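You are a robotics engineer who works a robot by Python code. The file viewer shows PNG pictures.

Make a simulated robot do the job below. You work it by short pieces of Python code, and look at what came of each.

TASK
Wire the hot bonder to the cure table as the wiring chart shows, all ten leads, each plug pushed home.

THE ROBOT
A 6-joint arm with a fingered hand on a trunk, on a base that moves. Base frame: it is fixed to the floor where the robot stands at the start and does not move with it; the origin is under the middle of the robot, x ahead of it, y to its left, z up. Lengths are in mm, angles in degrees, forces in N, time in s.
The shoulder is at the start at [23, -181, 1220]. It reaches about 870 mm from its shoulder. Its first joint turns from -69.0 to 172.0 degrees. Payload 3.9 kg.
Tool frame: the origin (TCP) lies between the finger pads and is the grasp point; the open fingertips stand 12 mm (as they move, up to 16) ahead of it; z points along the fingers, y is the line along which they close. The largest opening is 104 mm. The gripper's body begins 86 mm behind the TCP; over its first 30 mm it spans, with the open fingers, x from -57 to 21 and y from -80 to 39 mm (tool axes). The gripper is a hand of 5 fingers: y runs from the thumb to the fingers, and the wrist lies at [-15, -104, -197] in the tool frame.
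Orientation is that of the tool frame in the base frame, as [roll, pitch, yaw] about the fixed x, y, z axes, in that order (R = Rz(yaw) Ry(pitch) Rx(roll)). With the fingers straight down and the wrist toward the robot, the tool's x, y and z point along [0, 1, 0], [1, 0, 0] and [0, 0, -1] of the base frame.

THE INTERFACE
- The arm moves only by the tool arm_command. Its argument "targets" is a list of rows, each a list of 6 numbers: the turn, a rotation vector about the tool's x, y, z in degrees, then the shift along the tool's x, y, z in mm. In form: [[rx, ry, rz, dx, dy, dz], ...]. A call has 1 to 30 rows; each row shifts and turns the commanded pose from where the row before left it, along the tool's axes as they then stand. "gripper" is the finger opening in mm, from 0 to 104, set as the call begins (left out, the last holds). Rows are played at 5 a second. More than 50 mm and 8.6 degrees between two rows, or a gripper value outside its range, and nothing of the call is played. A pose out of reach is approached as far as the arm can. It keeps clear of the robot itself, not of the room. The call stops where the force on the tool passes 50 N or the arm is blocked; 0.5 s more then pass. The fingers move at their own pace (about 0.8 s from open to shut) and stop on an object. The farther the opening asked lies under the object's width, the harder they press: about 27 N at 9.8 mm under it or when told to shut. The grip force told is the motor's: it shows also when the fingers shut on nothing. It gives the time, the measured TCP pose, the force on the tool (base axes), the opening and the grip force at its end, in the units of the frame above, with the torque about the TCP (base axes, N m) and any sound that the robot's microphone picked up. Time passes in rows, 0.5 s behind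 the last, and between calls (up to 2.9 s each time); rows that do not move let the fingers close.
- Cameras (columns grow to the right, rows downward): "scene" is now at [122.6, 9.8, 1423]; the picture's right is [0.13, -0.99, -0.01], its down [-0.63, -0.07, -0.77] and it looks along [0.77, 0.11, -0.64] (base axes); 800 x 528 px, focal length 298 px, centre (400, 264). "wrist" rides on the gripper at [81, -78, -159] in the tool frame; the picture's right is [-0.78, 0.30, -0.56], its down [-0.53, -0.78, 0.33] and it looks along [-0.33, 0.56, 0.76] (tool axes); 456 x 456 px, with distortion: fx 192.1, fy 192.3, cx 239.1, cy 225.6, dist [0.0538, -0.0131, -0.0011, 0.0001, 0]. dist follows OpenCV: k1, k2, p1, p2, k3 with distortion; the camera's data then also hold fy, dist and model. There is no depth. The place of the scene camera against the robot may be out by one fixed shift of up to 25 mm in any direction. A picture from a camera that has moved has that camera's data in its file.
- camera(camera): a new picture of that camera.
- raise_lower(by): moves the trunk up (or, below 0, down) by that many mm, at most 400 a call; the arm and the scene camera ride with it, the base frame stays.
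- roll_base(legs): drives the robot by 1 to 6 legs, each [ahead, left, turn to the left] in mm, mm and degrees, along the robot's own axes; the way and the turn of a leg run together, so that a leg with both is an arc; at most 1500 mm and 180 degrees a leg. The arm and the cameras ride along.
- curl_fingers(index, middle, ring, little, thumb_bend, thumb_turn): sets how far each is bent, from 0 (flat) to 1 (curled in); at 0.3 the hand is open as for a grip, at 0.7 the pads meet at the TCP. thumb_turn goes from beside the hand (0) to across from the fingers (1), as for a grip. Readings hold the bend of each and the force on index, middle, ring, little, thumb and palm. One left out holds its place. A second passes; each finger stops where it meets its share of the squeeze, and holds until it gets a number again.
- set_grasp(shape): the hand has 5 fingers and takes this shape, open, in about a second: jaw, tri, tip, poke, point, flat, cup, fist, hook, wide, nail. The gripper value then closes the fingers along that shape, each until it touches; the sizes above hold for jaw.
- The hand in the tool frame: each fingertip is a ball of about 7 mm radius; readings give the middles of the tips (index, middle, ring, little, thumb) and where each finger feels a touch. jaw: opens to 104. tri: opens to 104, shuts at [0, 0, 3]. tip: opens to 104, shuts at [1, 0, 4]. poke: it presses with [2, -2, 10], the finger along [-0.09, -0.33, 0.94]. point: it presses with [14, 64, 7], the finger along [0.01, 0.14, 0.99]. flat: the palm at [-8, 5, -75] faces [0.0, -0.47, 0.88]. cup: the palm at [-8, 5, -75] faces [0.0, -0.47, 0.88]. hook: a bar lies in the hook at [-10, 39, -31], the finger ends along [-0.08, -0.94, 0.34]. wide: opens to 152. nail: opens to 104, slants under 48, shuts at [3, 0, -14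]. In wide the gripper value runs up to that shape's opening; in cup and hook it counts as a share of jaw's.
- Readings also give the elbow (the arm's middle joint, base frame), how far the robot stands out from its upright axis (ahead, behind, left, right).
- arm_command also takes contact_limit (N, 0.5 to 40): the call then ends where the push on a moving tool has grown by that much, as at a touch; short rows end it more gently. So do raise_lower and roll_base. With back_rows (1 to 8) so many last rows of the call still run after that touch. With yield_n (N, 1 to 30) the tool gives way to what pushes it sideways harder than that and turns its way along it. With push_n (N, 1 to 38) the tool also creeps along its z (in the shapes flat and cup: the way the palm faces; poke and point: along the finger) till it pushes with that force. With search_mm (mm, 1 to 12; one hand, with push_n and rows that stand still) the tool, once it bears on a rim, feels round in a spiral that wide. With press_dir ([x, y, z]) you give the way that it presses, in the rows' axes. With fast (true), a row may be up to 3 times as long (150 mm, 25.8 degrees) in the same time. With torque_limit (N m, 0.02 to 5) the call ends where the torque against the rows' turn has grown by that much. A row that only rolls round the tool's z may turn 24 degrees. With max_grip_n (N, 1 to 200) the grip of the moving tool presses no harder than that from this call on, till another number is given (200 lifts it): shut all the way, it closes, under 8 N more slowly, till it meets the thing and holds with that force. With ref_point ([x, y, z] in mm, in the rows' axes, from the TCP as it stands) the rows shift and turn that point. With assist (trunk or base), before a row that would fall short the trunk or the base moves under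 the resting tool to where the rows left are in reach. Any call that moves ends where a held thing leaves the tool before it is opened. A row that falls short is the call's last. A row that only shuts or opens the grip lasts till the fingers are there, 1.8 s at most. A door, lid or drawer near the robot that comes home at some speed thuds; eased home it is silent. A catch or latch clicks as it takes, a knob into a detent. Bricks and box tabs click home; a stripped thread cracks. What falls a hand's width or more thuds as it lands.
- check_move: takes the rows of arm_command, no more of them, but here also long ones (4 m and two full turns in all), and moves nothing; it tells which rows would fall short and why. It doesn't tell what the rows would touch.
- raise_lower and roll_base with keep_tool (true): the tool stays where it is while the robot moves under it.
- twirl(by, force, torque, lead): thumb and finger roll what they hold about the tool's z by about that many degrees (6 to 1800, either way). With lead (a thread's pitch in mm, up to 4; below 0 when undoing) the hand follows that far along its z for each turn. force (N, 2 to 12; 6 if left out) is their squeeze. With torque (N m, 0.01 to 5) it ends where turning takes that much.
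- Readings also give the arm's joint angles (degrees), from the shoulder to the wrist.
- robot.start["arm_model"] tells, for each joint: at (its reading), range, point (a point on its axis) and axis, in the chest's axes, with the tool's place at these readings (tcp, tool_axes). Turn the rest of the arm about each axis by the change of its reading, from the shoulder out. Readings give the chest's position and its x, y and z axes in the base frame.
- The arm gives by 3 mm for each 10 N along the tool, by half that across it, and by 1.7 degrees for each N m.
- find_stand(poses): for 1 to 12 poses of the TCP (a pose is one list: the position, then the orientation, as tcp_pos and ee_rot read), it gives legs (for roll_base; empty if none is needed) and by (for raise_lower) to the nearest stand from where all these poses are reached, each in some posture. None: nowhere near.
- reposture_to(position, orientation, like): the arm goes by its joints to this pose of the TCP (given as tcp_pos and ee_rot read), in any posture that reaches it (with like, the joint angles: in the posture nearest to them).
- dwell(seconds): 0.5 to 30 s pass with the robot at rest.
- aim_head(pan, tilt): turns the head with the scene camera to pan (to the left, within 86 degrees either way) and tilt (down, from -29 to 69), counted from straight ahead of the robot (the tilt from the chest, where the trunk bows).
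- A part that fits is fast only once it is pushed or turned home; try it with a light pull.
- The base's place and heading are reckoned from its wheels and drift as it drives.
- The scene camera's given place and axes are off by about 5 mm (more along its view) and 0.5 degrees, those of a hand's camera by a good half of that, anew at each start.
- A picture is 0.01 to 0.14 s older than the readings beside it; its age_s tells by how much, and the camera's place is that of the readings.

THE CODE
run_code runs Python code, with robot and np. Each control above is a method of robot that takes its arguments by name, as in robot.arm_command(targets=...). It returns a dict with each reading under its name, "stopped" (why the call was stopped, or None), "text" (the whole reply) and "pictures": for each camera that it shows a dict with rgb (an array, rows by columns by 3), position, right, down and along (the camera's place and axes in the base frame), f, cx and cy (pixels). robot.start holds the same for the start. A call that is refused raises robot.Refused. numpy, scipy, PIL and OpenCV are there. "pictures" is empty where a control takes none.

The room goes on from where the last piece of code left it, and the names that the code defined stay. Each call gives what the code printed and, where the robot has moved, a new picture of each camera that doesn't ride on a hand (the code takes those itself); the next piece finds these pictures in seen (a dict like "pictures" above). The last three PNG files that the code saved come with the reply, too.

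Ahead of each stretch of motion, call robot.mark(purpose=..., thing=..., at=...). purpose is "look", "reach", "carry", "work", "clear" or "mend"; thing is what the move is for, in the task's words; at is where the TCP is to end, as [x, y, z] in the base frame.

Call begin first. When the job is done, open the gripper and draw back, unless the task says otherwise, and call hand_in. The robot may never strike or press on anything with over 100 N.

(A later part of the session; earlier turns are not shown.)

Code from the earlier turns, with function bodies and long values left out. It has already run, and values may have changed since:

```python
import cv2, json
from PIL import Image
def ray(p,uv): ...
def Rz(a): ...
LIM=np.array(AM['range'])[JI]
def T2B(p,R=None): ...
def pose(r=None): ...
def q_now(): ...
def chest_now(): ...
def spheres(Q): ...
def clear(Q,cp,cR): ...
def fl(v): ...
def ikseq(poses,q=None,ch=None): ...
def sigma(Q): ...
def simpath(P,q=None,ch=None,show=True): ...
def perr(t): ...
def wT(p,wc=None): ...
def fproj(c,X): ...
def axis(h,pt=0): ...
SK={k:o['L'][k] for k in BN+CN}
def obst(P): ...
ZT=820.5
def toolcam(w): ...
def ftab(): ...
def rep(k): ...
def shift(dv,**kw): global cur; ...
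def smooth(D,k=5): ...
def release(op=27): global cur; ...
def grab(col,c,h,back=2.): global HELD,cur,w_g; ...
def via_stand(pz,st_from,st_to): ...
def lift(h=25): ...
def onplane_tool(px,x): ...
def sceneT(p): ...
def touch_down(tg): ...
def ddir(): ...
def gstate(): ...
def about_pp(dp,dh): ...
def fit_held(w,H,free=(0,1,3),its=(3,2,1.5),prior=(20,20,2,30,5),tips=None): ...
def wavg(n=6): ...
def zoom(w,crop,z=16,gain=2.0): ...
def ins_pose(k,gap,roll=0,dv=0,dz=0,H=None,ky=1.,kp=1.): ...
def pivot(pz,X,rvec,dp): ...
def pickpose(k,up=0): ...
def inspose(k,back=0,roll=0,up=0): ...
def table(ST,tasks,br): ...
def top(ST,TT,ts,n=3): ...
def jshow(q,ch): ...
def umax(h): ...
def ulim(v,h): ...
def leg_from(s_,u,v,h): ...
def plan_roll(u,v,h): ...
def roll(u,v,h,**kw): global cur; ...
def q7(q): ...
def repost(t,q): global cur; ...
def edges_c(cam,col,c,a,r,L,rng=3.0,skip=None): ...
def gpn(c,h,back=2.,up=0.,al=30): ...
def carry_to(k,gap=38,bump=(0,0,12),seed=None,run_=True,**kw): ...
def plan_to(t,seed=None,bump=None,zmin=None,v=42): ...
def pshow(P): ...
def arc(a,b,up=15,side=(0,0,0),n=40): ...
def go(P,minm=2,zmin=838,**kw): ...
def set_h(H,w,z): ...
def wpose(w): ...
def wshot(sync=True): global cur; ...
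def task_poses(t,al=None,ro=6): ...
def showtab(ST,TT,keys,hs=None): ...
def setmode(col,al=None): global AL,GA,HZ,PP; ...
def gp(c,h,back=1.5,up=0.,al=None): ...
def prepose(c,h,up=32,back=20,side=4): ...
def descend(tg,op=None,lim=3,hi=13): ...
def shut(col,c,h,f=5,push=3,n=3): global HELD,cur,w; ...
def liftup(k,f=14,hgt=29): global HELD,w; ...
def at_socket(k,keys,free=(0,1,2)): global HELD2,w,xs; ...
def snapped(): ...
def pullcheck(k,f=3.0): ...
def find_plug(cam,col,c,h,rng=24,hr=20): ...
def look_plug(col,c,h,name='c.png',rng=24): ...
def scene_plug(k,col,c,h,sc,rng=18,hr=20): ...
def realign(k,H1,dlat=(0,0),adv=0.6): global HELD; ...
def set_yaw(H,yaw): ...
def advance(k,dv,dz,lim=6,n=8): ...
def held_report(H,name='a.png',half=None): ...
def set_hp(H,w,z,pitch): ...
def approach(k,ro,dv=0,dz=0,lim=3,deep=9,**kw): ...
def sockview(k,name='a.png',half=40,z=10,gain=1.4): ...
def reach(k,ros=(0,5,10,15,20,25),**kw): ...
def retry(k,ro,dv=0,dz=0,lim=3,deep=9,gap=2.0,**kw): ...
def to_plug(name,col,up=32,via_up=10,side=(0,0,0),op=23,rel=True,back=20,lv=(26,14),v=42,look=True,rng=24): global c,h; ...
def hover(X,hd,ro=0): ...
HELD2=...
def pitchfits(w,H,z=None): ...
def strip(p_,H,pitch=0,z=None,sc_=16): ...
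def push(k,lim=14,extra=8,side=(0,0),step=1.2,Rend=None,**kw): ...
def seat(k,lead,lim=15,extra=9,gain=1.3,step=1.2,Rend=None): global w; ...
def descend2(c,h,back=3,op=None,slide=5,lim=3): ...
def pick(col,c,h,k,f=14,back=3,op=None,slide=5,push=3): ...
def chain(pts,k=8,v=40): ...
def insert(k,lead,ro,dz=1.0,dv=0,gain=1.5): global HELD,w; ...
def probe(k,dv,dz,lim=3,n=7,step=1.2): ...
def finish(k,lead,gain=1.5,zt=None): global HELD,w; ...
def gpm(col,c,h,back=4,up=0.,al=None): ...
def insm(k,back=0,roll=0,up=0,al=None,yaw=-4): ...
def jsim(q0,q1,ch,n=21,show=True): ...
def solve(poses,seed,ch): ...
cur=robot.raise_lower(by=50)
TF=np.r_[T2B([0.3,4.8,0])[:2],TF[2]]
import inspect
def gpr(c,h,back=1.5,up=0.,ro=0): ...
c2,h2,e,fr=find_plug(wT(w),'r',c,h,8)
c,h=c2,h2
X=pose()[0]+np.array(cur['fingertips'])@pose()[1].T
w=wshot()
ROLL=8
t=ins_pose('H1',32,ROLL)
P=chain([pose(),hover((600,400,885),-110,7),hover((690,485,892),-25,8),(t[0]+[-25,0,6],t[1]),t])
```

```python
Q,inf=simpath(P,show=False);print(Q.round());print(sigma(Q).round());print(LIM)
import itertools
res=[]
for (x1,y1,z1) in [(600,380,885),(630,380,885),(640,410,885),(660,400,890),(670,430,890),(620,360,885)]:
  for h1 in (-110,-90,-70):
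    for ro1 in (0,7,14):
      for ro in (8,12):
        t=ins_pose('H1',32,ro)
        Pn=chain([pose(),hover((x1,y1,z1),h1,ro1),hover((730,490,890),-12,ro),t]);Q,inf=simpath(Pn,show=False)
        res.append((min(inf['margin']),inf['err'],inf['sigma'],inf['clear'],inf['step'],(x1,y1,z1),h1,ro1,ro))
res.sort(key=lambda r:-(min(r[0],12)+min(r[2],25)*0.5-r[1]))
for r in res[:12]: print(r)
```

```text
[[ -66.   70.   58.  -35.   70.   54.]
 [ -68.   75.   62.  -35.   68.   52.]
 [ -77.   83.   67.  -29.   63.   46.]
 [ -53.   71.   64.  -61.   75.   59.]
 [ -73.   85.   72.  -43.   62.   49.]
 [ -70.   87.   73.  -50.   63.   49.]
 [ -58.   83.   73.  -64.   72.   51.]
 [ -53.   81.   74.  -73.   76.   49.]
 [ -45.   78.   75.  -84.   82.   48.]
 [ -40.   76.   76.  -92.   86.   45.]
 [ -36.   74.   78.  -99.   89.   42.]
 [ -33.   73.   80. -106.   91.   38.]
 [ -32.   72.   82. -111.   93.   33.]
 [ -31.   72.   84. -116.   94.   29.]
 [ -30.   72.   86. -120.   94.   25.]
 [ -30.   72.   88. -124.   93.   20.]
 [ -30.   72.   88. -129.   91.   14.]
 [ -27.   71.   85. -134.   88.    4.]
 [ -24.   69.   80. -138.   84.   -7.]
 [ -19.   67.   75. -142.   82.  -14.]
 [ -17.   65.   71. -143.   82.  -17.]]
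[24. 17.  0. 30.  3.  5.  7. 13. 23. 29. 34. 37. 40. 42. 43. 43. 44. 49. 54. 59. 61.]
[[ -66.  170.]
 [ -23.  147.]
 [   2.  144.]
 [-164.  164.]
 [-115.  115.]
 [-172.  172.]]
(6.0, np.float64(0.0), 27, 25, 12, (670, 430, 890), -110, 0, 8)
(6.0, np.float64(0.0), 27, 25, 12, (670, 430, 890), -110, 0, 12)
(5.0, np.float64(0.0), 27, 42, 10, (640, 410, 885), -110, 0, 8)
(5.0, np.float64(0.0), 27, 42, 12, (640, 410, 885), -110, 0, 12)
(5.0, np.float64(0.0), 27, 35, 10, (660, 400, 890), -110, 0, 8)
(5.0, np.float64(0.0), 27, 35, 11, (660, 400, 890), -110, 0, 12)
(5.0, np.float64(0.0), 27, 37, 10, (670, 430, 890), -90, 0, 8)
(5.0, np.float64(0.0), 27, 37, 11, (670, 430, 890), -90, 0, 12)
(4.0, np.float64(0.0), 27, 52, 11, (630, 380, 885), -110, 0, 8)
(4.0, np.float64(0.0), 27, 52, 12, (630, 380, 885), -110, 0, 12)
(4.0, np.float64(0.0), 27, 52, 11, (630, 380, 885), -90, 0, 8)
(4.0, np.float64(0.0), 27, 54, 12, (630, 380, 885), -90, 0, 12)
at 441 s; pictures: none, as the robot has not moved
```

```python
print(q_now().round(1))
ROLL=10;t=ins_pose('H1',32,ROLL)
for h1,ro1,X in [(-120,-3,(620,385,882)),(-115,-2,(630,395,884)),(-105,0,(640,410,885))]:
    P=chain([pose(),hover(X,h1,ro1),hover((715,485,890),-18,8),(t[0]+[-20,0,5],t[1]),t]);pshow(P);Q,inf=simpath(P);print(Q[:8].round().tolist(),sigma(Q).round())
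```

```text
[-66.3  69.2  57.3 -31.8  69.5  55.1]
[[601, 353, 863], [606, 362, 868], [612, 371, 874], [617, 380, 879], [624, 389, 882], [631, 397, 883], [638, 405, 884], [645, 413, 884], [652, 421, 885], [659, 428, 886], [666, 436, 886], [673, 443, 887], [680, 451, 887], [687, 458, 888], [694, 465, 888], [702, 472, 889], [709, 480, 890], [726, 487, 886], [761, 495, 876], [786, 499, 869], [798, 499, 866]]
{'n': 21, 'err': np.float64(0.0), 'margin': [5.0, 74.0, 48.0, 23.0, 17.0, 117.0], 'clear': 45, 'sigma': 27, 'step': 11, 'zmin': 848, 'qend': [-19.0, 67.0, 72.0, -141.0, 79.0, -16.0]}
[[-61.0, 68.0, 55.0, -38.0, 74.0, 55.0], [-55.0, 68.0, 53.0, -46.0, 80.0, 53.0], [-49.0, 68.0, 51.0, -54.0, 85.0, 50.0], [-43.0, 68.0, 50.0, -61.0, 91.0, 47.0], [-39.0, 68.0, 50.0, -69.0, 94.0, 45.0], [-36.0, 68.0, 52.0, -75.0, 95.0, 43.0], [-33.0, 69.0, 55.0, -81.0, 96.0, 40.0], [-31.0, 69.0, 57.0, -88.0, 97.0, 38.0]] [27. 28. 30. 31. 33. 34. 36. 38. 40. 41. 43. 44. 45. 45. 45. 45. 44. 45. 51. 57. 59.]
[[601, 353, 862], [608, 364, 868], [615, 374, 873], [622, 384, 878], [629, 394, 883], [636, 402, 884], [642, 409, 885], [649, 417, 886], [656, 424, 886], [662, 431, 887], [669, 438, 887], [675, 446, 887], [682, 453, 888], [689, 459, 888], [696, 466, 889], [703, 473, 889], [710, 480, 890], [726, 487, 886], [761, 495, 876], [786, 499, 869], [798, 499, 866]]
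{'n': 21, 'err': np.float64(0.0), 'margin': [5.0, 74.0, 47.0, 23.0, 16.0, 117.0], 'clear': 43, 'sigma': 27, 'step': 11, 'zmin': 848, 'qend': [-19.0, 67.0, 72.0, -141.0, 79.0, -16.0]}
[[-61.0, 69.0, 55.0, -38.0, 74.0, 55.0], [-55.0, 69.0, 53.0, -46.0, 79.0, 54.0], [-49.0, 69.0, 51.0, -54.0, 84.0, 51.0], [-43.0, 68.0, 50.0, -63.0, 90.0, 49.0], [-36.0, 68.0, 49.0, -71.0, 95.0, 46.0], [-33.0, 68.0, 51.0, -78.0, 96.0, 43.0], [-31.0, 68.0, 54.0, -84.0, 97.0, 41.0], [-29.0, 68.0, 57.0, -90.0, 98.0, 39.0]] [27. 28. 30. 31. 34. 35. 37. 39. 41. 42. 44. 45. 46. 46. 46. 45. 44. 45. 51. 57. 59.]
[[602, 354, 862], [609, 364, 866], [616, 375, 870], [623, 385, 875], [630, 396, 879], [637, 406, 883], [644, 414, 885], [650, 421, 886], [657, 428, 886], [663, 435, 887], [670, 442, 887], [676, 448, 888], [683, 455, 888], [689, 461, 888], [696, 468, 889], [703, 474, 889], [710, 480, 890], [726, 487, 886], [761, 495, 876], [786, 499, 869], [798, 499, 866]]
{'n': 21, 'err': np.float64(0.0), 'margin': [4.0, 74.0, 51.0, 23.0, 15.0, 117.0], 'clear': 44, 'sigma': 27, 'step': 11, 'zmin': 848, 'qend': [-19.0, 67.0, 72.0, -141.0, 79.0, -16.0]}
[[-62.0, 69.0, 55.0, -38.0, 73.0, 55.0], [-56.0, 69.0, 54.0, -46.0, 77.0, 54.0], [-50.0, 69.0, 53.0, -54.0, 82.0, 53.0], [-44.0, 69.0, 53.0, -63.0, 86.0, 51.0], [-39.0, 69.0, 53.0, -71.0, 91.0, 49.0], [-33.0, 68.0, 53.0, -79.0, 95.0, 46.0], [-30.0, 68.0, 55.0, -85.0, 97.0, 43.0], [-27.0, 68.0, 58.0, -91.0, 98.0, 40.0]] [27. 27. 29. 31. 33. 36. 38. 40. 42. 43. 45. 46. 47. 47. 46. 45. 44. 45. 51. 57. 59.]
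at 441 s; pictures: none, as the robot has not moved
```

```python
P=chain([pose(),hover((620,385,882),-120,-3),hover((715,485,890),-18,8),(t[0]+[-20,0,5],t[1]),t])
robot.mark(purpose='carry',thing='red lead plug to socket H1',at=fl(T2B(t[0])))
print(go(P,gripper=0,max_grip_n=20));gstate()
at_socket('H1',['V1','H1','T1','T3']);rep('H1')
```

```text
{'n': 21, 'err': np.float64(0.0), 'margin': [5.0, 74.0, 48.0, 23.0, 17.0, 117.0], 'clear': 45, 'sigma': 27, 'step': 11, 'zmin': 848, 'qend': [-19.0, 67.0, 72.0, -141.0, 79.0, -16.0]}
True
t 446.6 z 850.4 w 7.4 grip 19.4 [20.5, 0.0, 0.1, 0.1, 21.6, 0.0] tips [2.3, 9.9, -14.3] [-0.5, -13.3, -14.4] touch [[3.0, 6.3, -13.3], None, None, None, [1.8, -8.3, -14.2]] F [-0.6  0.2  0. ] None
held [-1.1  1.6 13.2  7.1  0.3] 0.12 | pitch free [-1.3  1.5 13.2  8.7  4.1] 0.07 | contacts mid [-3.9  1.  13.4]
sock [0.52 0.51 0.29 0.   0.  ] {'V1': 105, 'H1': 65, 'T1': 52, 'T3': 45} 0.15
tip-socket [-29.3   0.2  -0.8] F [-0.6  0.2  0. ] w 7.4 touch [[3.0, 6.3, -13.3], [1.8, -8.3, -14.2]] []
at 447 s; pictures: scene, a.png, b.png
```

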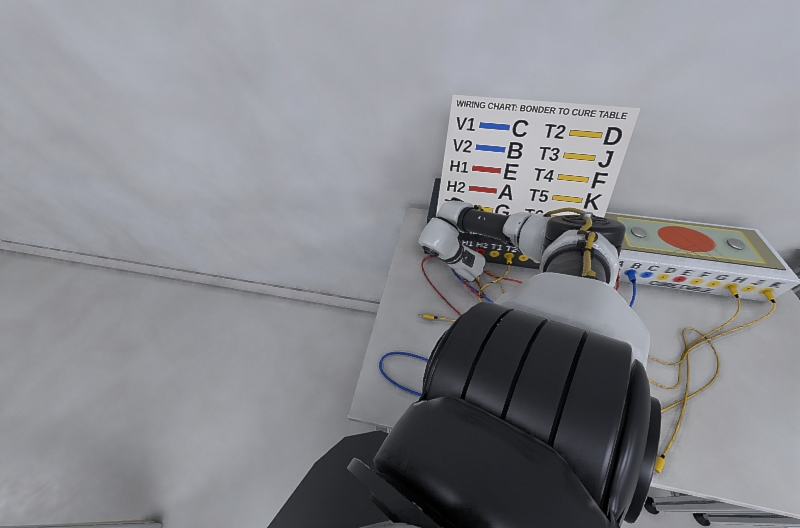

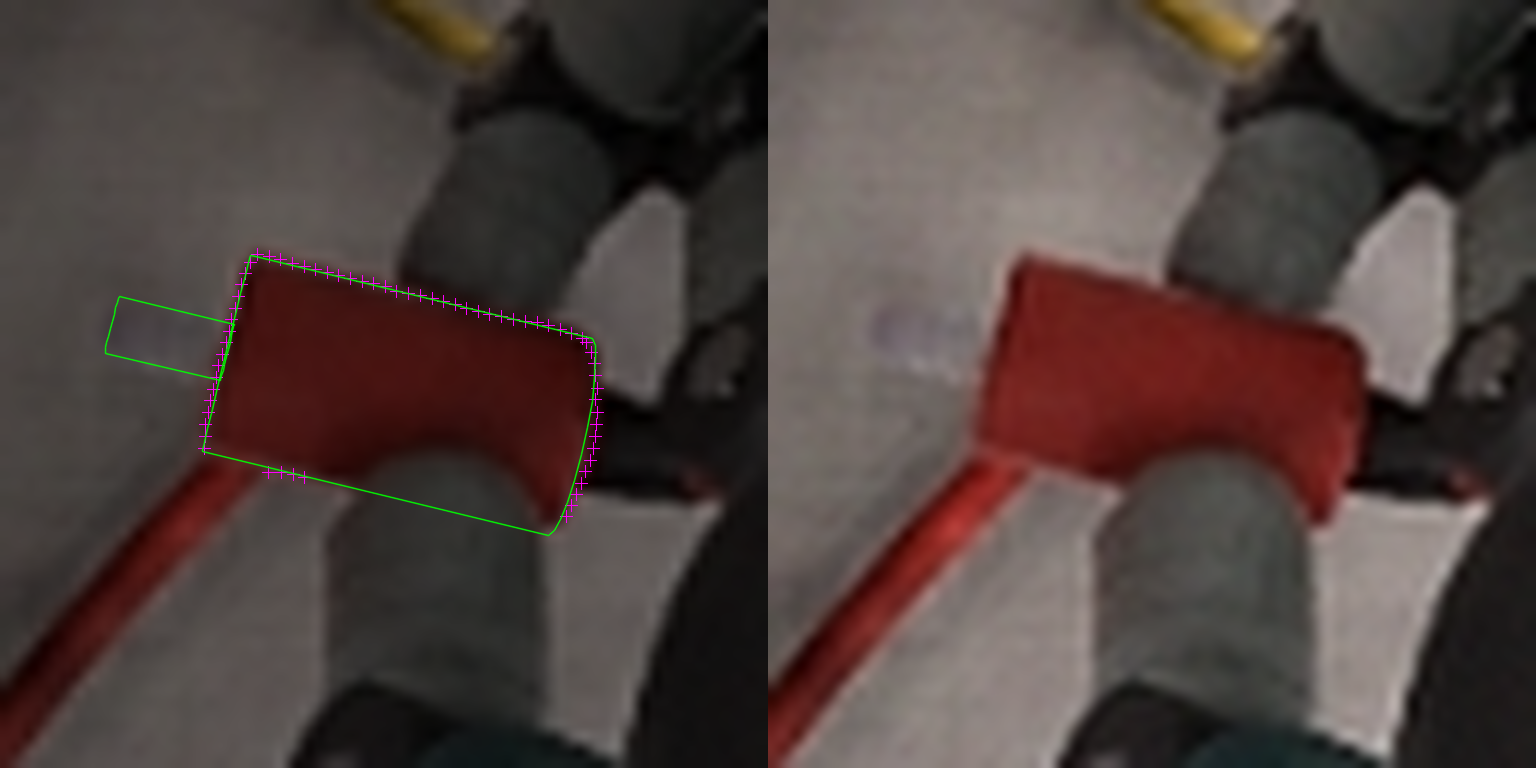

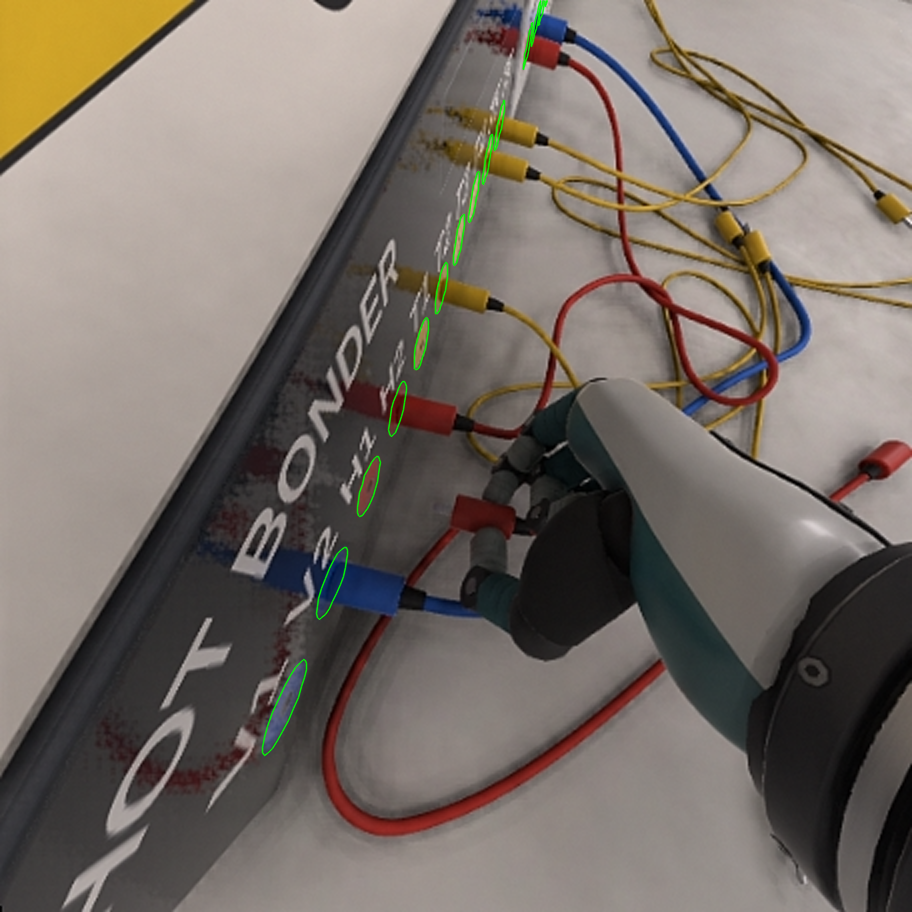

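```python
pitchfits(w,HELD2,12.9)
HELD=set_hp(HELD2,w,12.9,3.0)
reach('H1',(8,10,12))
```

```text
[([-1.4, 1.4, 12.9, 8.7, 4.5], 0.06), ([-1.4, 1.4, 12.9, 8.7, 4.5], 0.06), ([-1.4, 1.4, 12.9, 8.7, 4.5], 0.06)]
held [-1.3  1.4 12.9  8.4  3. ]
8 [-0.0, 61.0, 53.0, -150.0, 81.0, -32.0] m 14.0 E [0. 0. 0.] cl [13.  4. -4.] sg [61. 60. 59.]
10 [-2.0, 62.0, 53.0, -146.0, 80.0, -32.0] m 18.0 E [0. 0. 0.] cl [14.  5. -3.] sg [60. 59. 58.]
12 [-4.0, 63.0, 54.0, -143.0, 78.0, -32.0] m 21.0 E [0. 0. 0.] cl [15.  5. -2.] sg [59. 59. 58.]
at 447 s; pictures: none, as the robot has not moved
```

```python
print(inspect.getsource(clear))
for kp in (0,0.35,0.6,1):
    print(kp);reach('H1',(12,),kp=kp)
for ky in (0.5,):
    print('ky',ky);reach('H1',(12,),kp=0.6,ky=ky)
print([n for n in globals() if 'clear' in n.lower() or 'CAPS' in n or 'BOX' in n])
```

```text
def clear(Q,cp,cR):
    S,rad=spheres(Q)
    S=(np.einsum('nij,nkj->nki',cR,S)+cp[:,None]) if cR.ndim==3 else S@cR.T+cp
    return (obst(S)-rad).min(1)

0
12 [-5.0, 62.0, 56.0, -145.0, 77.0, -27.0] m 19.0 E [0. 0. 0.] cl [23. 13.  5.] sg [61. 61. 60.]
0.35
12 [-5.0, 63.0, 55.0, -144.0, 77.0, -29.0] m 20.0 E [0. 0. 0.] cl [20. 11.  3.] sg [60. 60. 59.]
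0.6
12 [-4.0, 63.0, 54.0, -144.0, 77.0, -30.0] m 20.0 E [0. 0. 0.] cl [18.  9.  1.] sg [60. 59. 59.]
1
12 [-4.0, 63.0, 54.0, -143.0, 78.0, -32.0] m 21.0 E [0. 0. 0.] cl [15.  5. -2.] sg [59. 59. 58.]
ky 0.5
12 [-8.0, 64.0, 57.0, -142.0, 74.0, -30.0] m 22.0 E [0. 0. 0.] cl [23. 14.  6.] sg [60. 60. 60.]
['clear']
at 447 s; pictures: none, as the robot has not moved
```

```python
Q,E=ikseq([ins_pose('H1',-9,12,kp=0.7)]);S,rad=spheres(Q);cp,cR=chest_now();S=S@cR.T+cp
d=obst(S)-rad
for i in np.argsort(d[0])[:5]: print(i,S[0,i].round(),rad[i],d[0,i].round(1))
```

```text
16 [ 866.  544. 1052.] 32 7.8
15 [790. 532. 961.] 48 19.0
14 [ 778.  556. 1004.] 48 37.9
9 [ 806.  544. 1077.] 55 49.5
10 [ 812.  538. 1082.] 52 49.6
at 447 s; pictures: none, as the robot has not moved
```

```python
HELD=set_hp(HELD2,w,12.9,4.5);ROLL=12
approach('H1',ROLL,dz=0.3,deep=9,kp=0.45);w=sockview('H1',gain=1.8)
```

```text
held [-1.4  1.4 12.9  8.8  4.5]
STOP stopped in row 9: the force on the tool changed by as much as was asked; the commanded pose now lies on the row's line, as far along as the tool got
tip-socket [-0.6 -2.1  1.2] F [-1.   0.1  1.2] w 7.4 touch [[2.9, 5.7, -14.6], [2.3, -9.1, -13.6]] ["stopped in row 9: the force on the tool changed by as much as was asked; the commanded pose now lies on the row's line, as far along as the tool got"]
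tip-socket (picture) [-0.2 -2.4 -0.2]
at 452 s; pictures: scene, a.png
```

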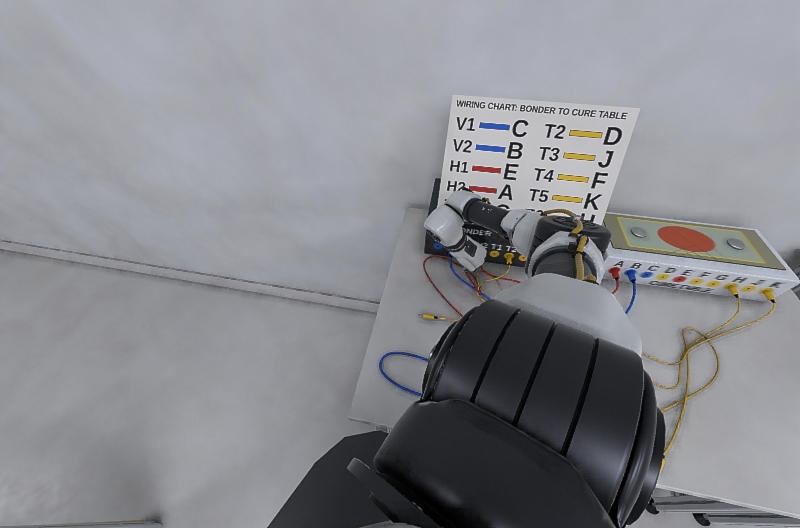

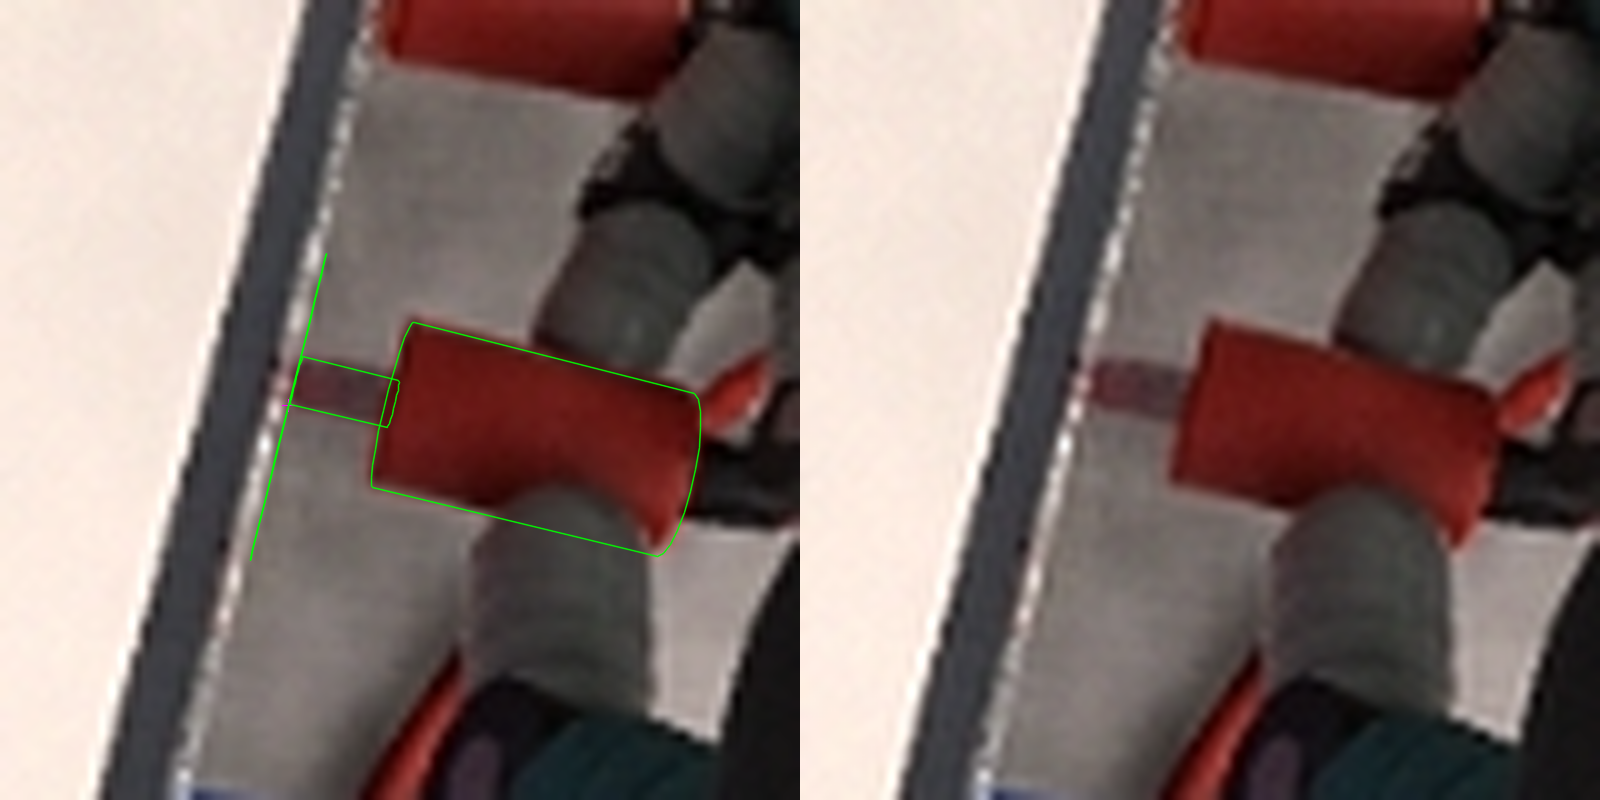

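```python
Image.fromarray(zoom(w,(150,170,330,350),5,1.6)).save('a.png')
print(perr(ins_pose('H1',0,ROLL,dz=0.3,kp=0.45)),cur['text'])
```

```text
(array([-0.2, -2.6, -0.5]), array([-0.1, -0.1,  0.4])) t: 450.7
tcp_pos: [700.3, 675.2, 852.0]
ee_rot: [-167.5, -21.9, 0.2]
wrist_force: [-1.0, -0.1, 1.2]
moment: [-0.01, 0.04, 0.02]
width: 7.4
gripper_force: 19.8
shape: nail
bend: [0.75, 1.0, 1.0, 1.0, 0.5, 1.0]
finger forces: [21.9, 0.0, 0.0, 0.0, 23.0, 0.0]
fingertips: [[2.3, 9.9, -14.3], [-8.1, -2.1, -59.1], [-24.5, -4.6, -64.8], [-37.3, -6.7, -70.0], [1.1, -13.2, -14.8]]
touch: [[2.9, 5.7, -14.6], -, -, -, [2.3, -9.1, -13.6]]
joint angles: [-11.3, 65.2, 0.0, 61.6, -139.4, 78.0, -24.0]
elbow: [452.8, 514.4, 1202.0]
joints allow a turn about the tool's z of: [180.0, -50.0]
trunk travel left (down, up): [-444.0, 14.0]
robot x, y, heading: [-21.0, 588.3, 79.5]
stands out: [310.0, 312.0, 294.0, 706.0]
chest position: [-21.4, 559.2, 1340.9]
chest axes: [[0.1854, 0.9827, -0.0003], [-0.9826, 0.1854, 0.0043], [0.0043, -0.0005, 1.0]]
head pan, tilt: [-54.9, 50.1]
stops so far: 4
stopped in row 9: the force on the tool changed by as much as was asked; the commanded pose now lies on the row's line, as far along as the tool got
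at 452 s; pictures: a.png
```

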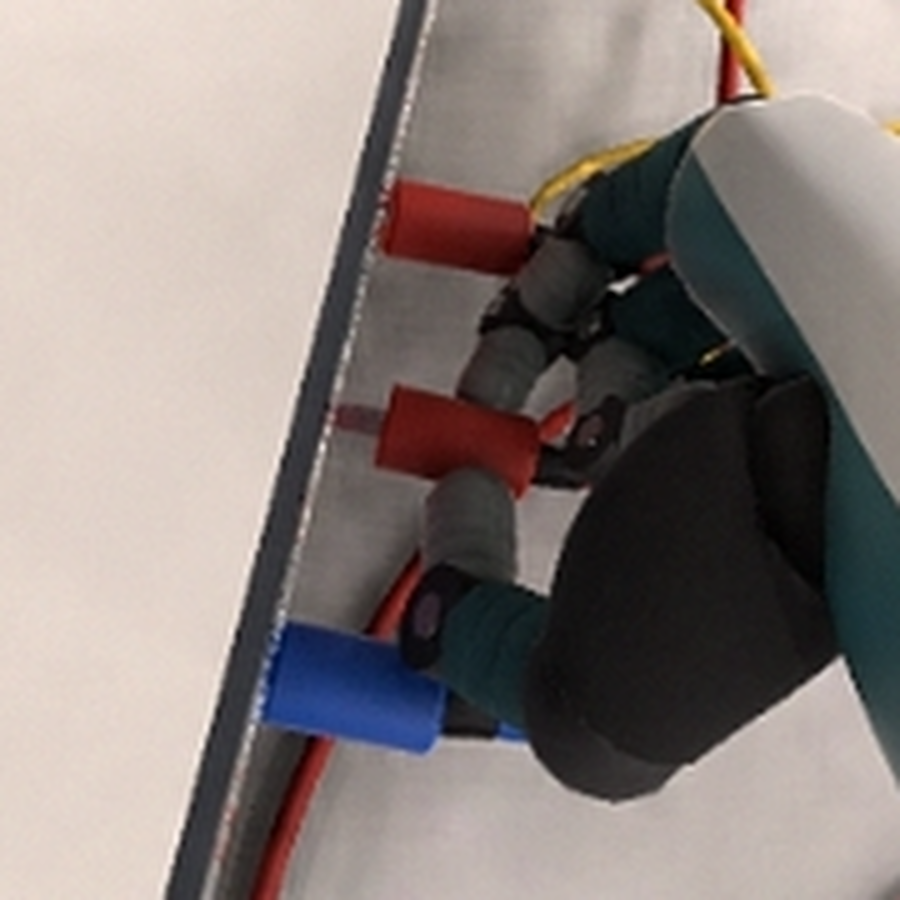

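```python
probe('H1',2.2,0.0,n=8);w=sockview('H1',gain=1.8)
```

```text
tip-socket [-1.2  1.6 -0. ] F [-0.3 -3.1  1.3] w 7.4 touch [[3.3, 6.2, -13.9], [1.5, -8.8, -14.2]] ["stopped in row 5: the force on the tool changed by as much as was asked; the commanded pose now lies on the row's line, as far along as the tool got"]
tip-socket (picture) [-1.4 -0.7  0.1]
at 456 s; pictures: scene, a.png
```

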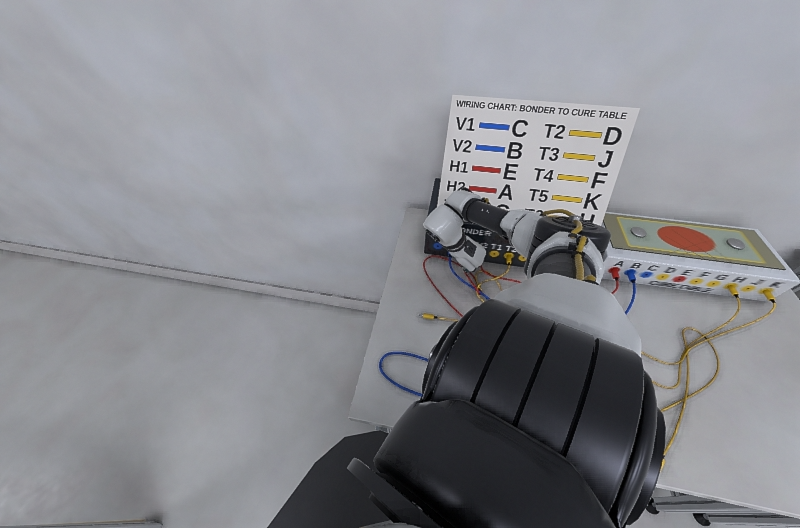

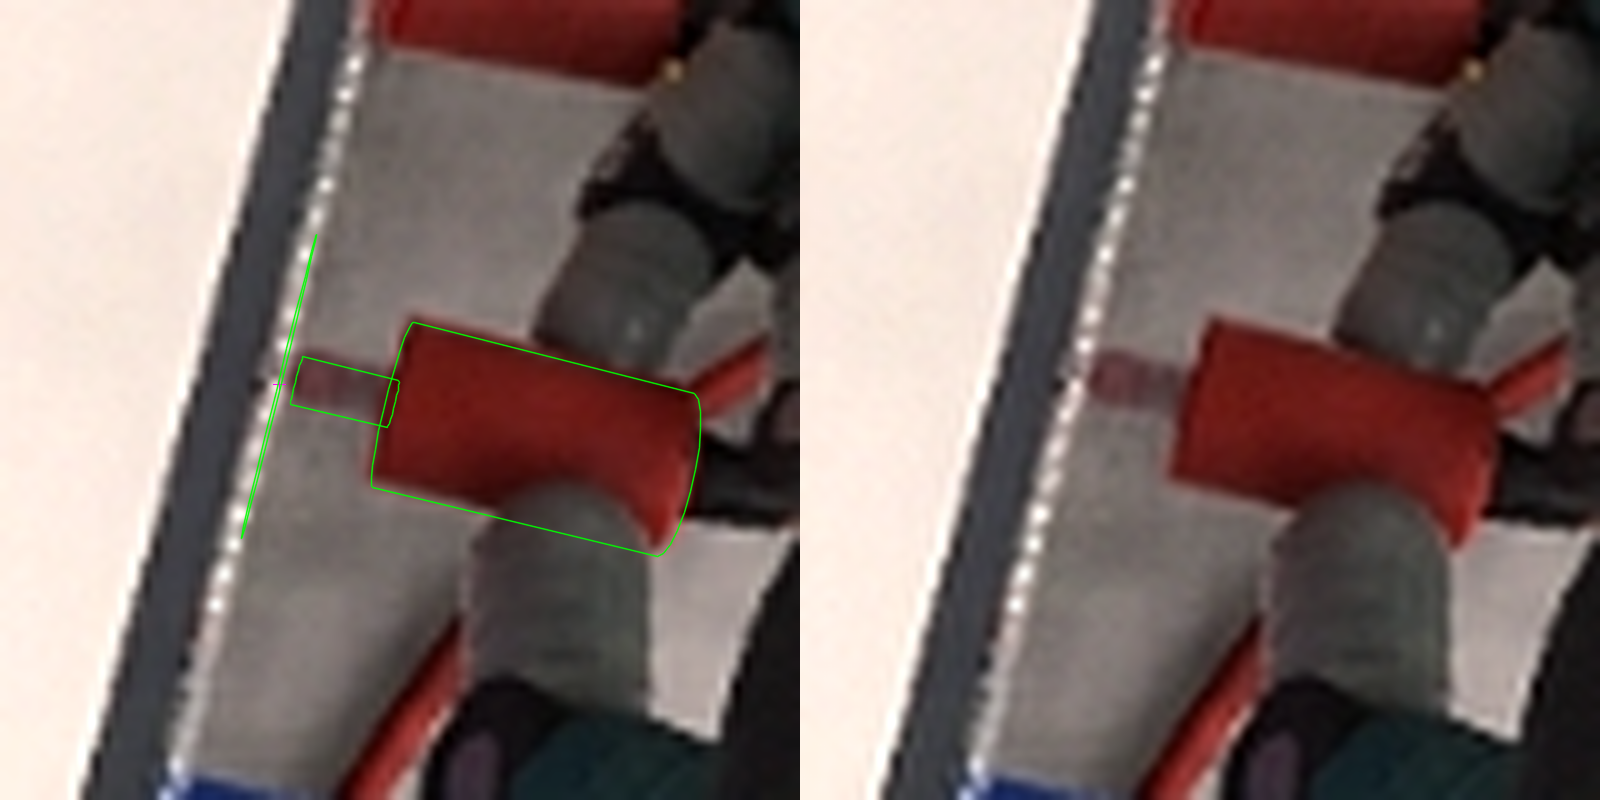

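```python
for ro in (16,18,20,22):
    P=[ins_pose('H1',1.5,r_,dz=0.3,kp=0.45) for r_ in np.linspace(12,ro,4)[1:]]+[ins_pose('H1',g,ro,dz=0.3,kp=0.45) for g in (0,-4,-9,-13,-17)]
    Q,inf=simpath(P,show=False);print(ro,inf,sigma(Q).round(),clear(Q,*chest_now()).round())
```

```text
16 {'n': 8, 'err': np.float64(0.0), 'margin': [53.0, 81.0, 53.0, 25.0, 38.0, 143.0], 'clear': 2, 'sigma': 57, 'step': 2, 'zmin': 851, 'qend': [-7.0, 64.0, 55.0, -137.0, 74.0, -29.0]} [59. 58. 57. 57. 58. 58. 58. 57.] [17. 17. 18. 16. 13.  9.  5.  2.]
18 {'n': 8, 'err': np.float64(0.0), 'margin': [51.0, 80.0, 53.0, 26.0, 39.0, 143.0], 'clear': 2, 'sigma': 56, 'step': 3, 'zmin': 851, 'qend': [-9.0, 65.0, 55.0, -134.0, 71.0, -29.0]} [59. 57. 56. 56. 56. 57. 57. 57.] [17. 18. 18. 17. 13.  9.  6.  2.]
20 {'n': 8, 'err': np.float64(0.0), 'margin': [49.0, 79.0, 53.0, 27.0, 40.0, 143.0], 'clear': 3, 'sigma': 55, 'step': 4, 'zmin': 851, 'qend': [-11.0, 66.0, 55.0, -131.0, 69.0, -29.0]} [58. 57. 55. 55. 55. 55. 56. 56.] [17. 18. 19. 17. 14.  9.  6.  3.]
22 {'n': 8, 'err': np.float64(0.0), 'margin': [47.0, 78.0, 53.0, 29.0, 40.0, 143.0], 'clear': 3, 'sigma': 53, 'step': 6, 'zmin': 851, 'qend': [-13.0, 67.0, 55.0, -127.0, 67.0, -29.0]} [58. 56. 53. 53. 54. 54. 54. 55.] [17. 18. 19. 17. 14. 10.  6.  3.]
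at 456 s; pictures: none, as the robot has not moved
```

```python
ROLL=20
retry('H1',ROLL,dv=-1.4,dz=0.5,deep=9,gap=1.8,kp=0.45);w=sockview('H1',gain=1.8)
```

```text
STOP stopped in row 4: the force on the tool changed by as much as was asked; the commanded pose now lies on the row's line, as far along as the tool got
tip-socket [-1.5  1.1  0.1] F [-0.3 -0.3  2.1] w 7.5 touch [[3.5, 5.5, -13.7], [2.3, -9.8, -14.7]] ["stopped in row 4: the force on the tool changed by as much as was asked; the commanded pose now lies on the row's line, as far along as the tool got"]
tip-socket (picture) [-2.2  0.   0.1]
at 458 s; pictures: scene, a.png
```

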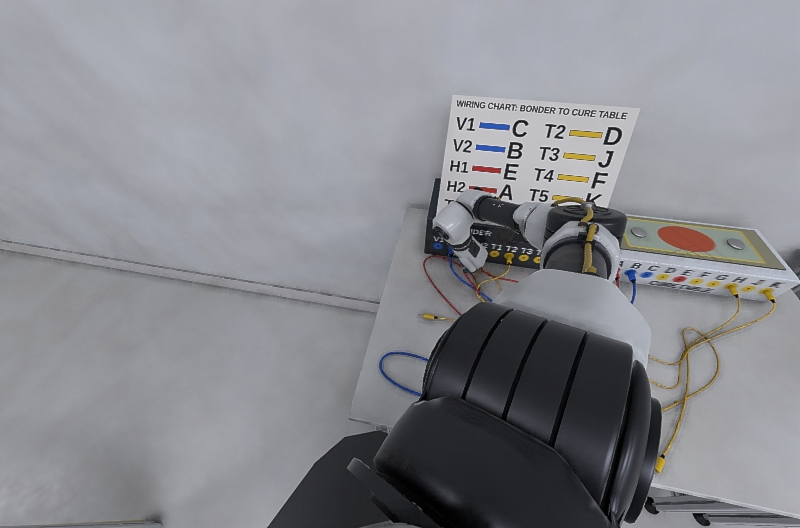

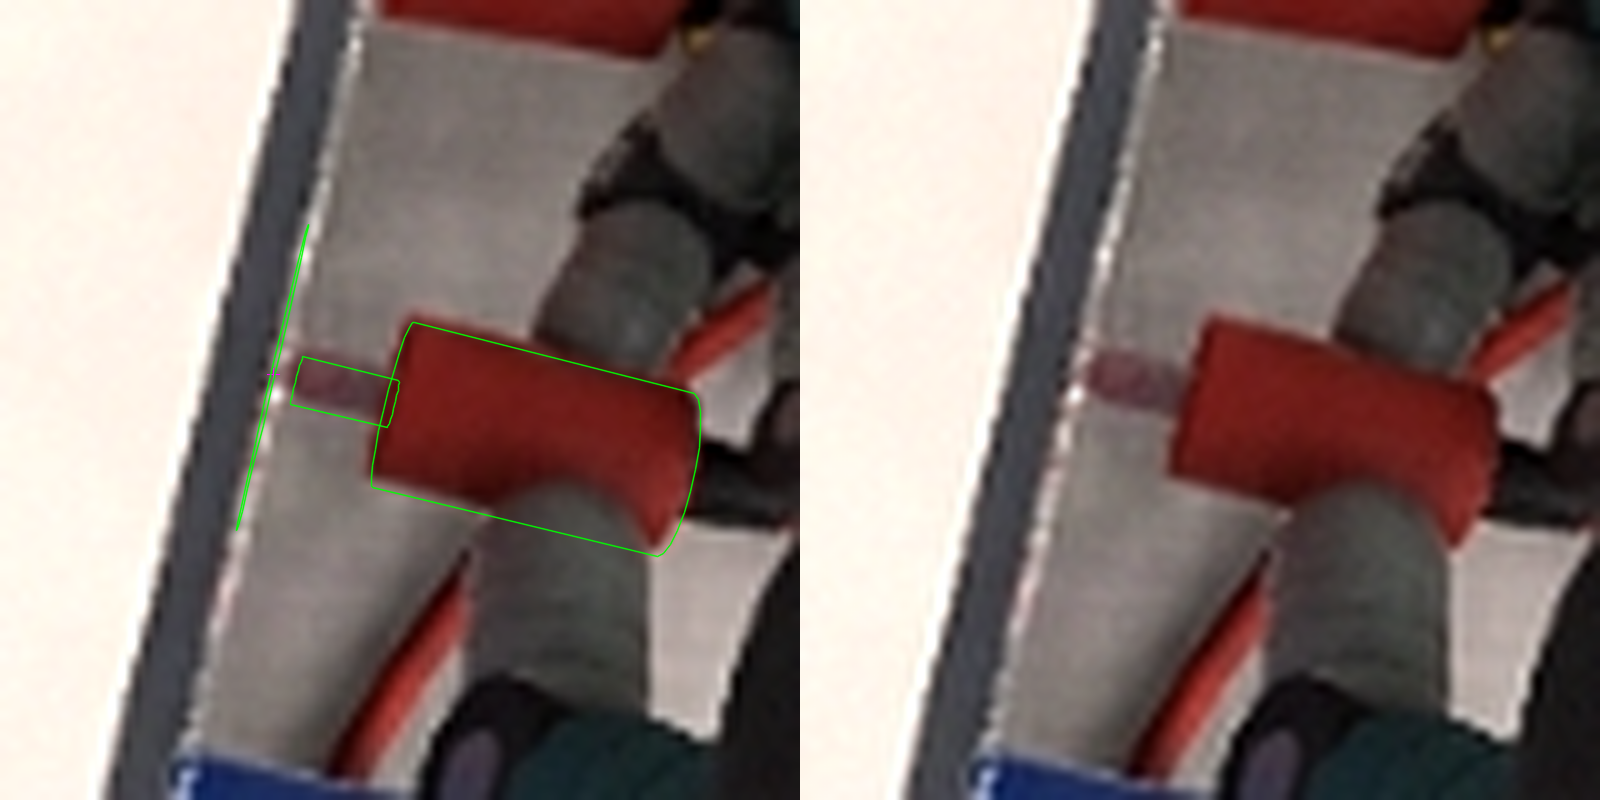

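```python
shift([[1.3,0,0]]*9,contact_limit=3);rep('H1');w=sockview('H1',gain=1.8)
```

```text
tip-socket [-1.5  0.7 -0. ] F [-1.2  2.3  2.9] w 7.5 touch [[3.2, 6.5, -14.5], [2.3, -8.5, -14.7]] ["stopped in row 2: the force on the tool changed by as much as was asked; the commanded pose now lies on the row's line, as far along as the tool got"]
tip-socket (picture) [-2.3  0.2  0.3]
at 459 s; pictures: scene, a.png
```

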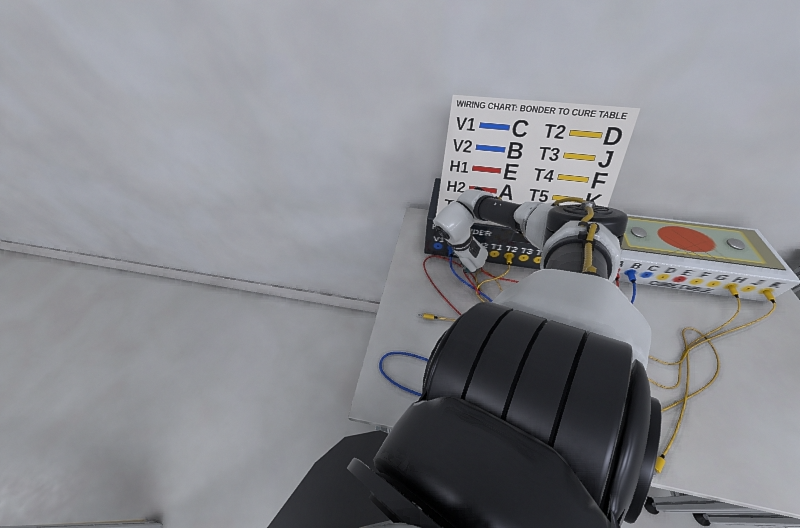

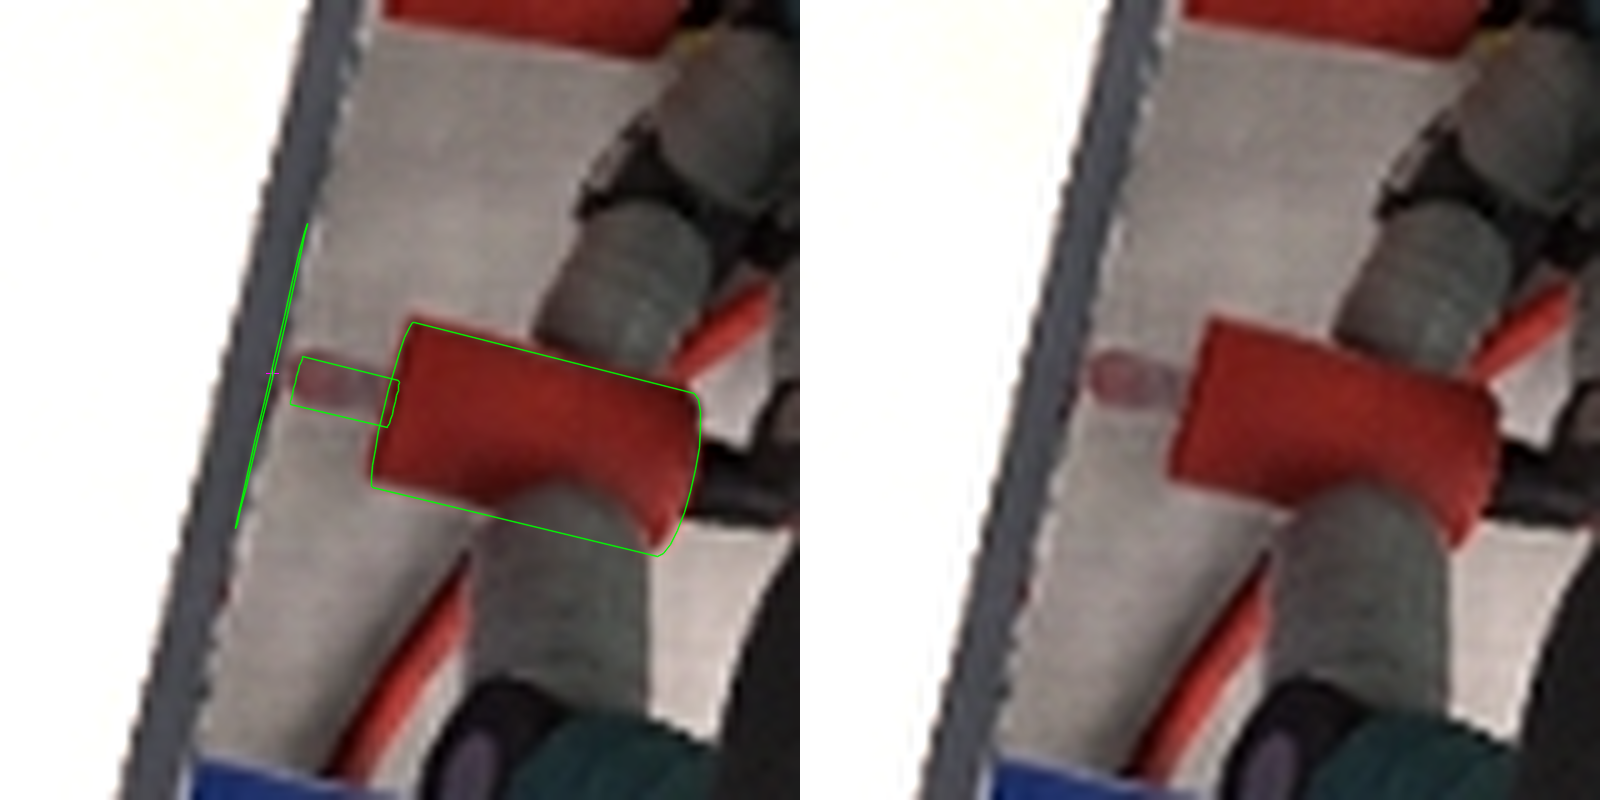

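```python
img=zoom(w,(200,180,320,340),8,1.7).copy()
for x in range(200,321,10):
    cv2.line(img,((x-200)*8,0),((x-200)*8,12),(255,0,255),1);cv2.putText(img,str(x),((x-200)*8-12,26),0,0.45,(255,0,255),1)
for y in range(180,341,10):
    cv2.line(img,(0,(y-180)*8),(12,(y-180)*8),(255,0,255),1);cv2.putText(img,str(y),(14,(y-180)*8+4),0,0.45,(255,0,255),1)
tc=toolcam(w);T=np.array(cur['fingertips']);uvv=fproj(tc,T);print(uvv.round(1))
for u_ in uvv: cv2.circle(img,(int((u_[0]+0.5-200)*8),int((u_[1]+0.5-180)*8)),4,(0,255,0),-1)
Image.fromarray(img).save('a.png');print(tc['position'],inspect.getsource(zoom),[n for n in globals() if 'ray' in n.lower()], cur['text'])
```

```text
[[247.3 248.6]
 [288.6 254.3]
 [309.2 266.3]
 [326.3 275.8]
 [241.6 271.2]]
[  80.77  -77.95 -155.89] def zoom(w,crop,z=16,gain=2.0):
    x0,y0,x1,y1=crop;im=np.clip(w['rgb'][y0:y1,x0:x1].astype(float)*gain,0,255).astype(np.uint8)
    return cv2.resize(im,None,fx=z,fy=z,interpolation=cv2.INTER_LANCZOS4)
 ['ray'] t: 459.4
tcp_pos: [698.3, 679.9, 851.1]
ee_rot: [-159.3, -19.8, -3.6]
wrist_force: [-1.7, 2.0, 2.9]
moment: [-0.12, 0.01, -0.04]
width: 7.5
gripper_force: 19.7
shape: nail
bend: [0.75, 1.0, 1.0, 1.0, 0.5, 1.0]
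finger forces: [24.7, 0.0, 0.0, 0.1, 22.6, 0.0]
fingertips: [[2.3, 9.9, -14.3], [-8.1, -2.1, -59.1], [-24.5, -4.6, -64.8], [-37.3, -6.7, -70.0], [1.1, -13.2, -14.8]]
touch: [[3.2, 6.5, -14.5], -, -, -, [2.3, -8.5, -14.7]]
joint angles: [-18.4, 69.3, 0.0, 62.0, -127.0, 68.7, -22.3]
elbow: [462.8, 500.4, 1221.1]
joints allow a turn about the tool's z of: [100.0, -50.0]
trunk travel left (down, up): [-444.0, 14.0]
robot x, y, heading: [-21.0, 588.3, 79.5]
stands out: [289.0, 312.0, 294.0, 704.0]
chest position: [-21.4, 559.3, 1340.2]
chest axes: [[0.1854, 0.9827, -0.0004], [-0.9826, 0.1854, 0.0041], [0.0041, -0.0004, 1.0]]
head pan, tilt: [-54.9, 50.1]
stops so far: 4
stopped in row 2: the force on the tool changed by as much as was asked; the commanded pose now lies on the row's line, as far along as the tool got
at 459 s; pictures: a.png
```

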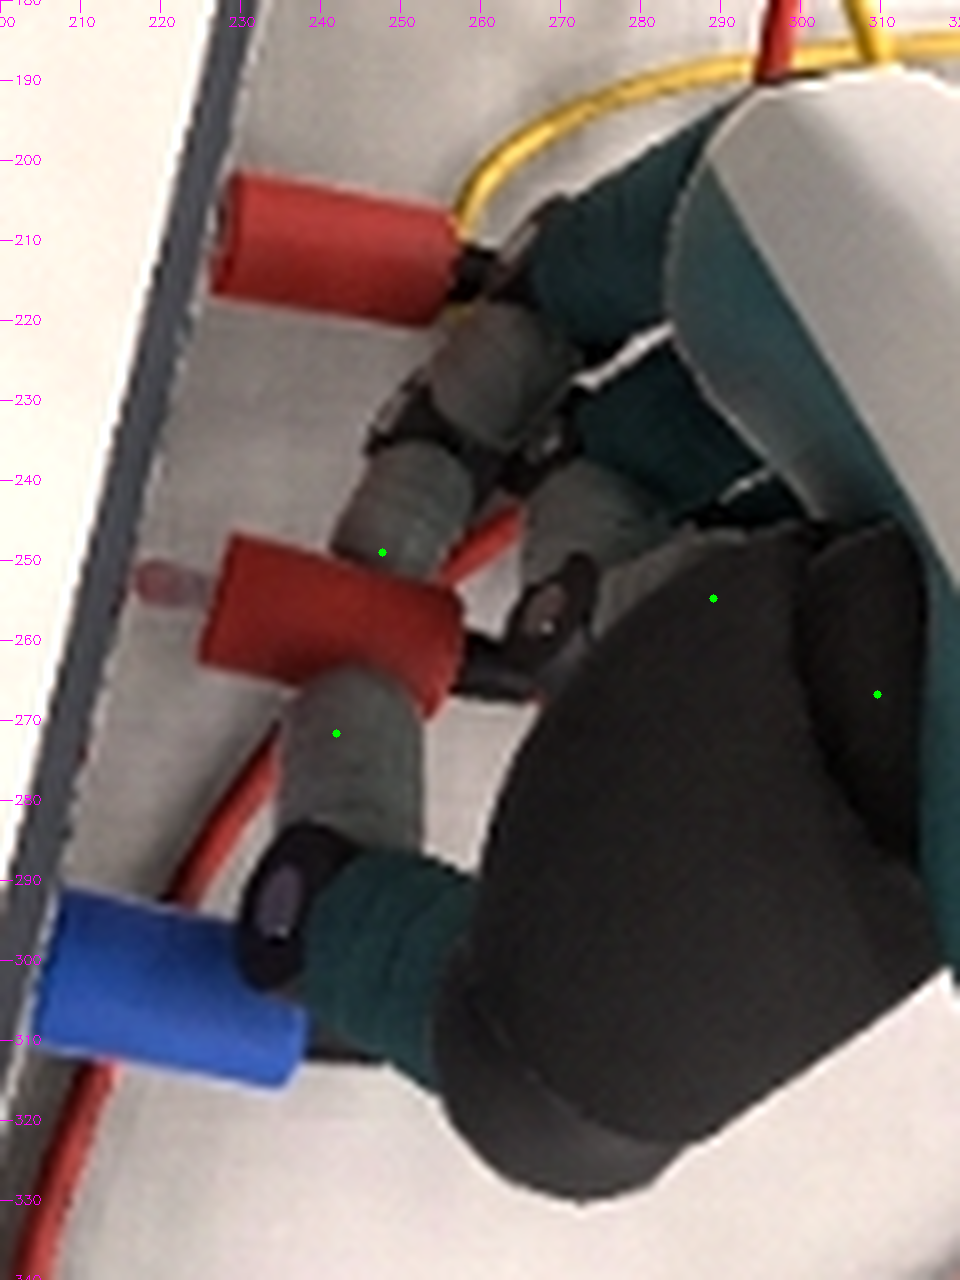

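```python
def onx(px,x):
    d=ray(tc,px[0],px[1]) if len(inspect.signature(ray).parameters)>2 else ray(tc,px)
    d=np.array(d[1] if isinstance(d,tuple) else d).ravel();o=np.array(tc['position']);return o+d*(x-o[0])/d[0]
for nm,px,xs_ in [('iDIP',(254,235),(1,3,5)),('iPIP',(268,215),(2,4,6)),('tIP',(242,293),(-2,1,4)),('tMP',(275,310),(-2,1,4)),('mPIP',(273,236),(-10,-8,-6)),('mDIP',(274,258),(-10,-8,-6))]:
    print(nm,[onx(px,x).round(1).tolist() for x in xs_])
print(Rz(TF[2]).T@np.array(cur['moment']),ftab(),pose()[0]-SK['H1'])
```

```text
iDIP [[1.0, 26.1, -16.4], [3.0, 23.5, -19.9], [5.0, 20.9, -23.3]]
iPIP [[2.0, 43.8, -32.5], [4.0, 40.8, -35.6], [6.0, 37.7, -38.7]]
tIP [[-2.0, -31.9, -20.7], [1.0, -33.6, -25.6], [4.0, -35.2, -30.5]]
tMP [[-2.0, -45.3, -62.3], [1.0, -46.5, -65.7], [4.0, -47.7, -69.1]]
mPIP [[-10.0, 26.2, -32.1], [-8.0, 23.9, -34.8], [-6.0, 21.6, -37.6]]
mDIP [[-10.0, 0.2, -40.7], [-8.0, -1.6, -43.2], [-6.0, -3.3, -45.8]]
[-0.11  0.04 -0.04] [-1.19  2.34  2.9 ] [-24.1    3.6  -13.32]
at 459 s; pictures: none, as the robot has not moved
```

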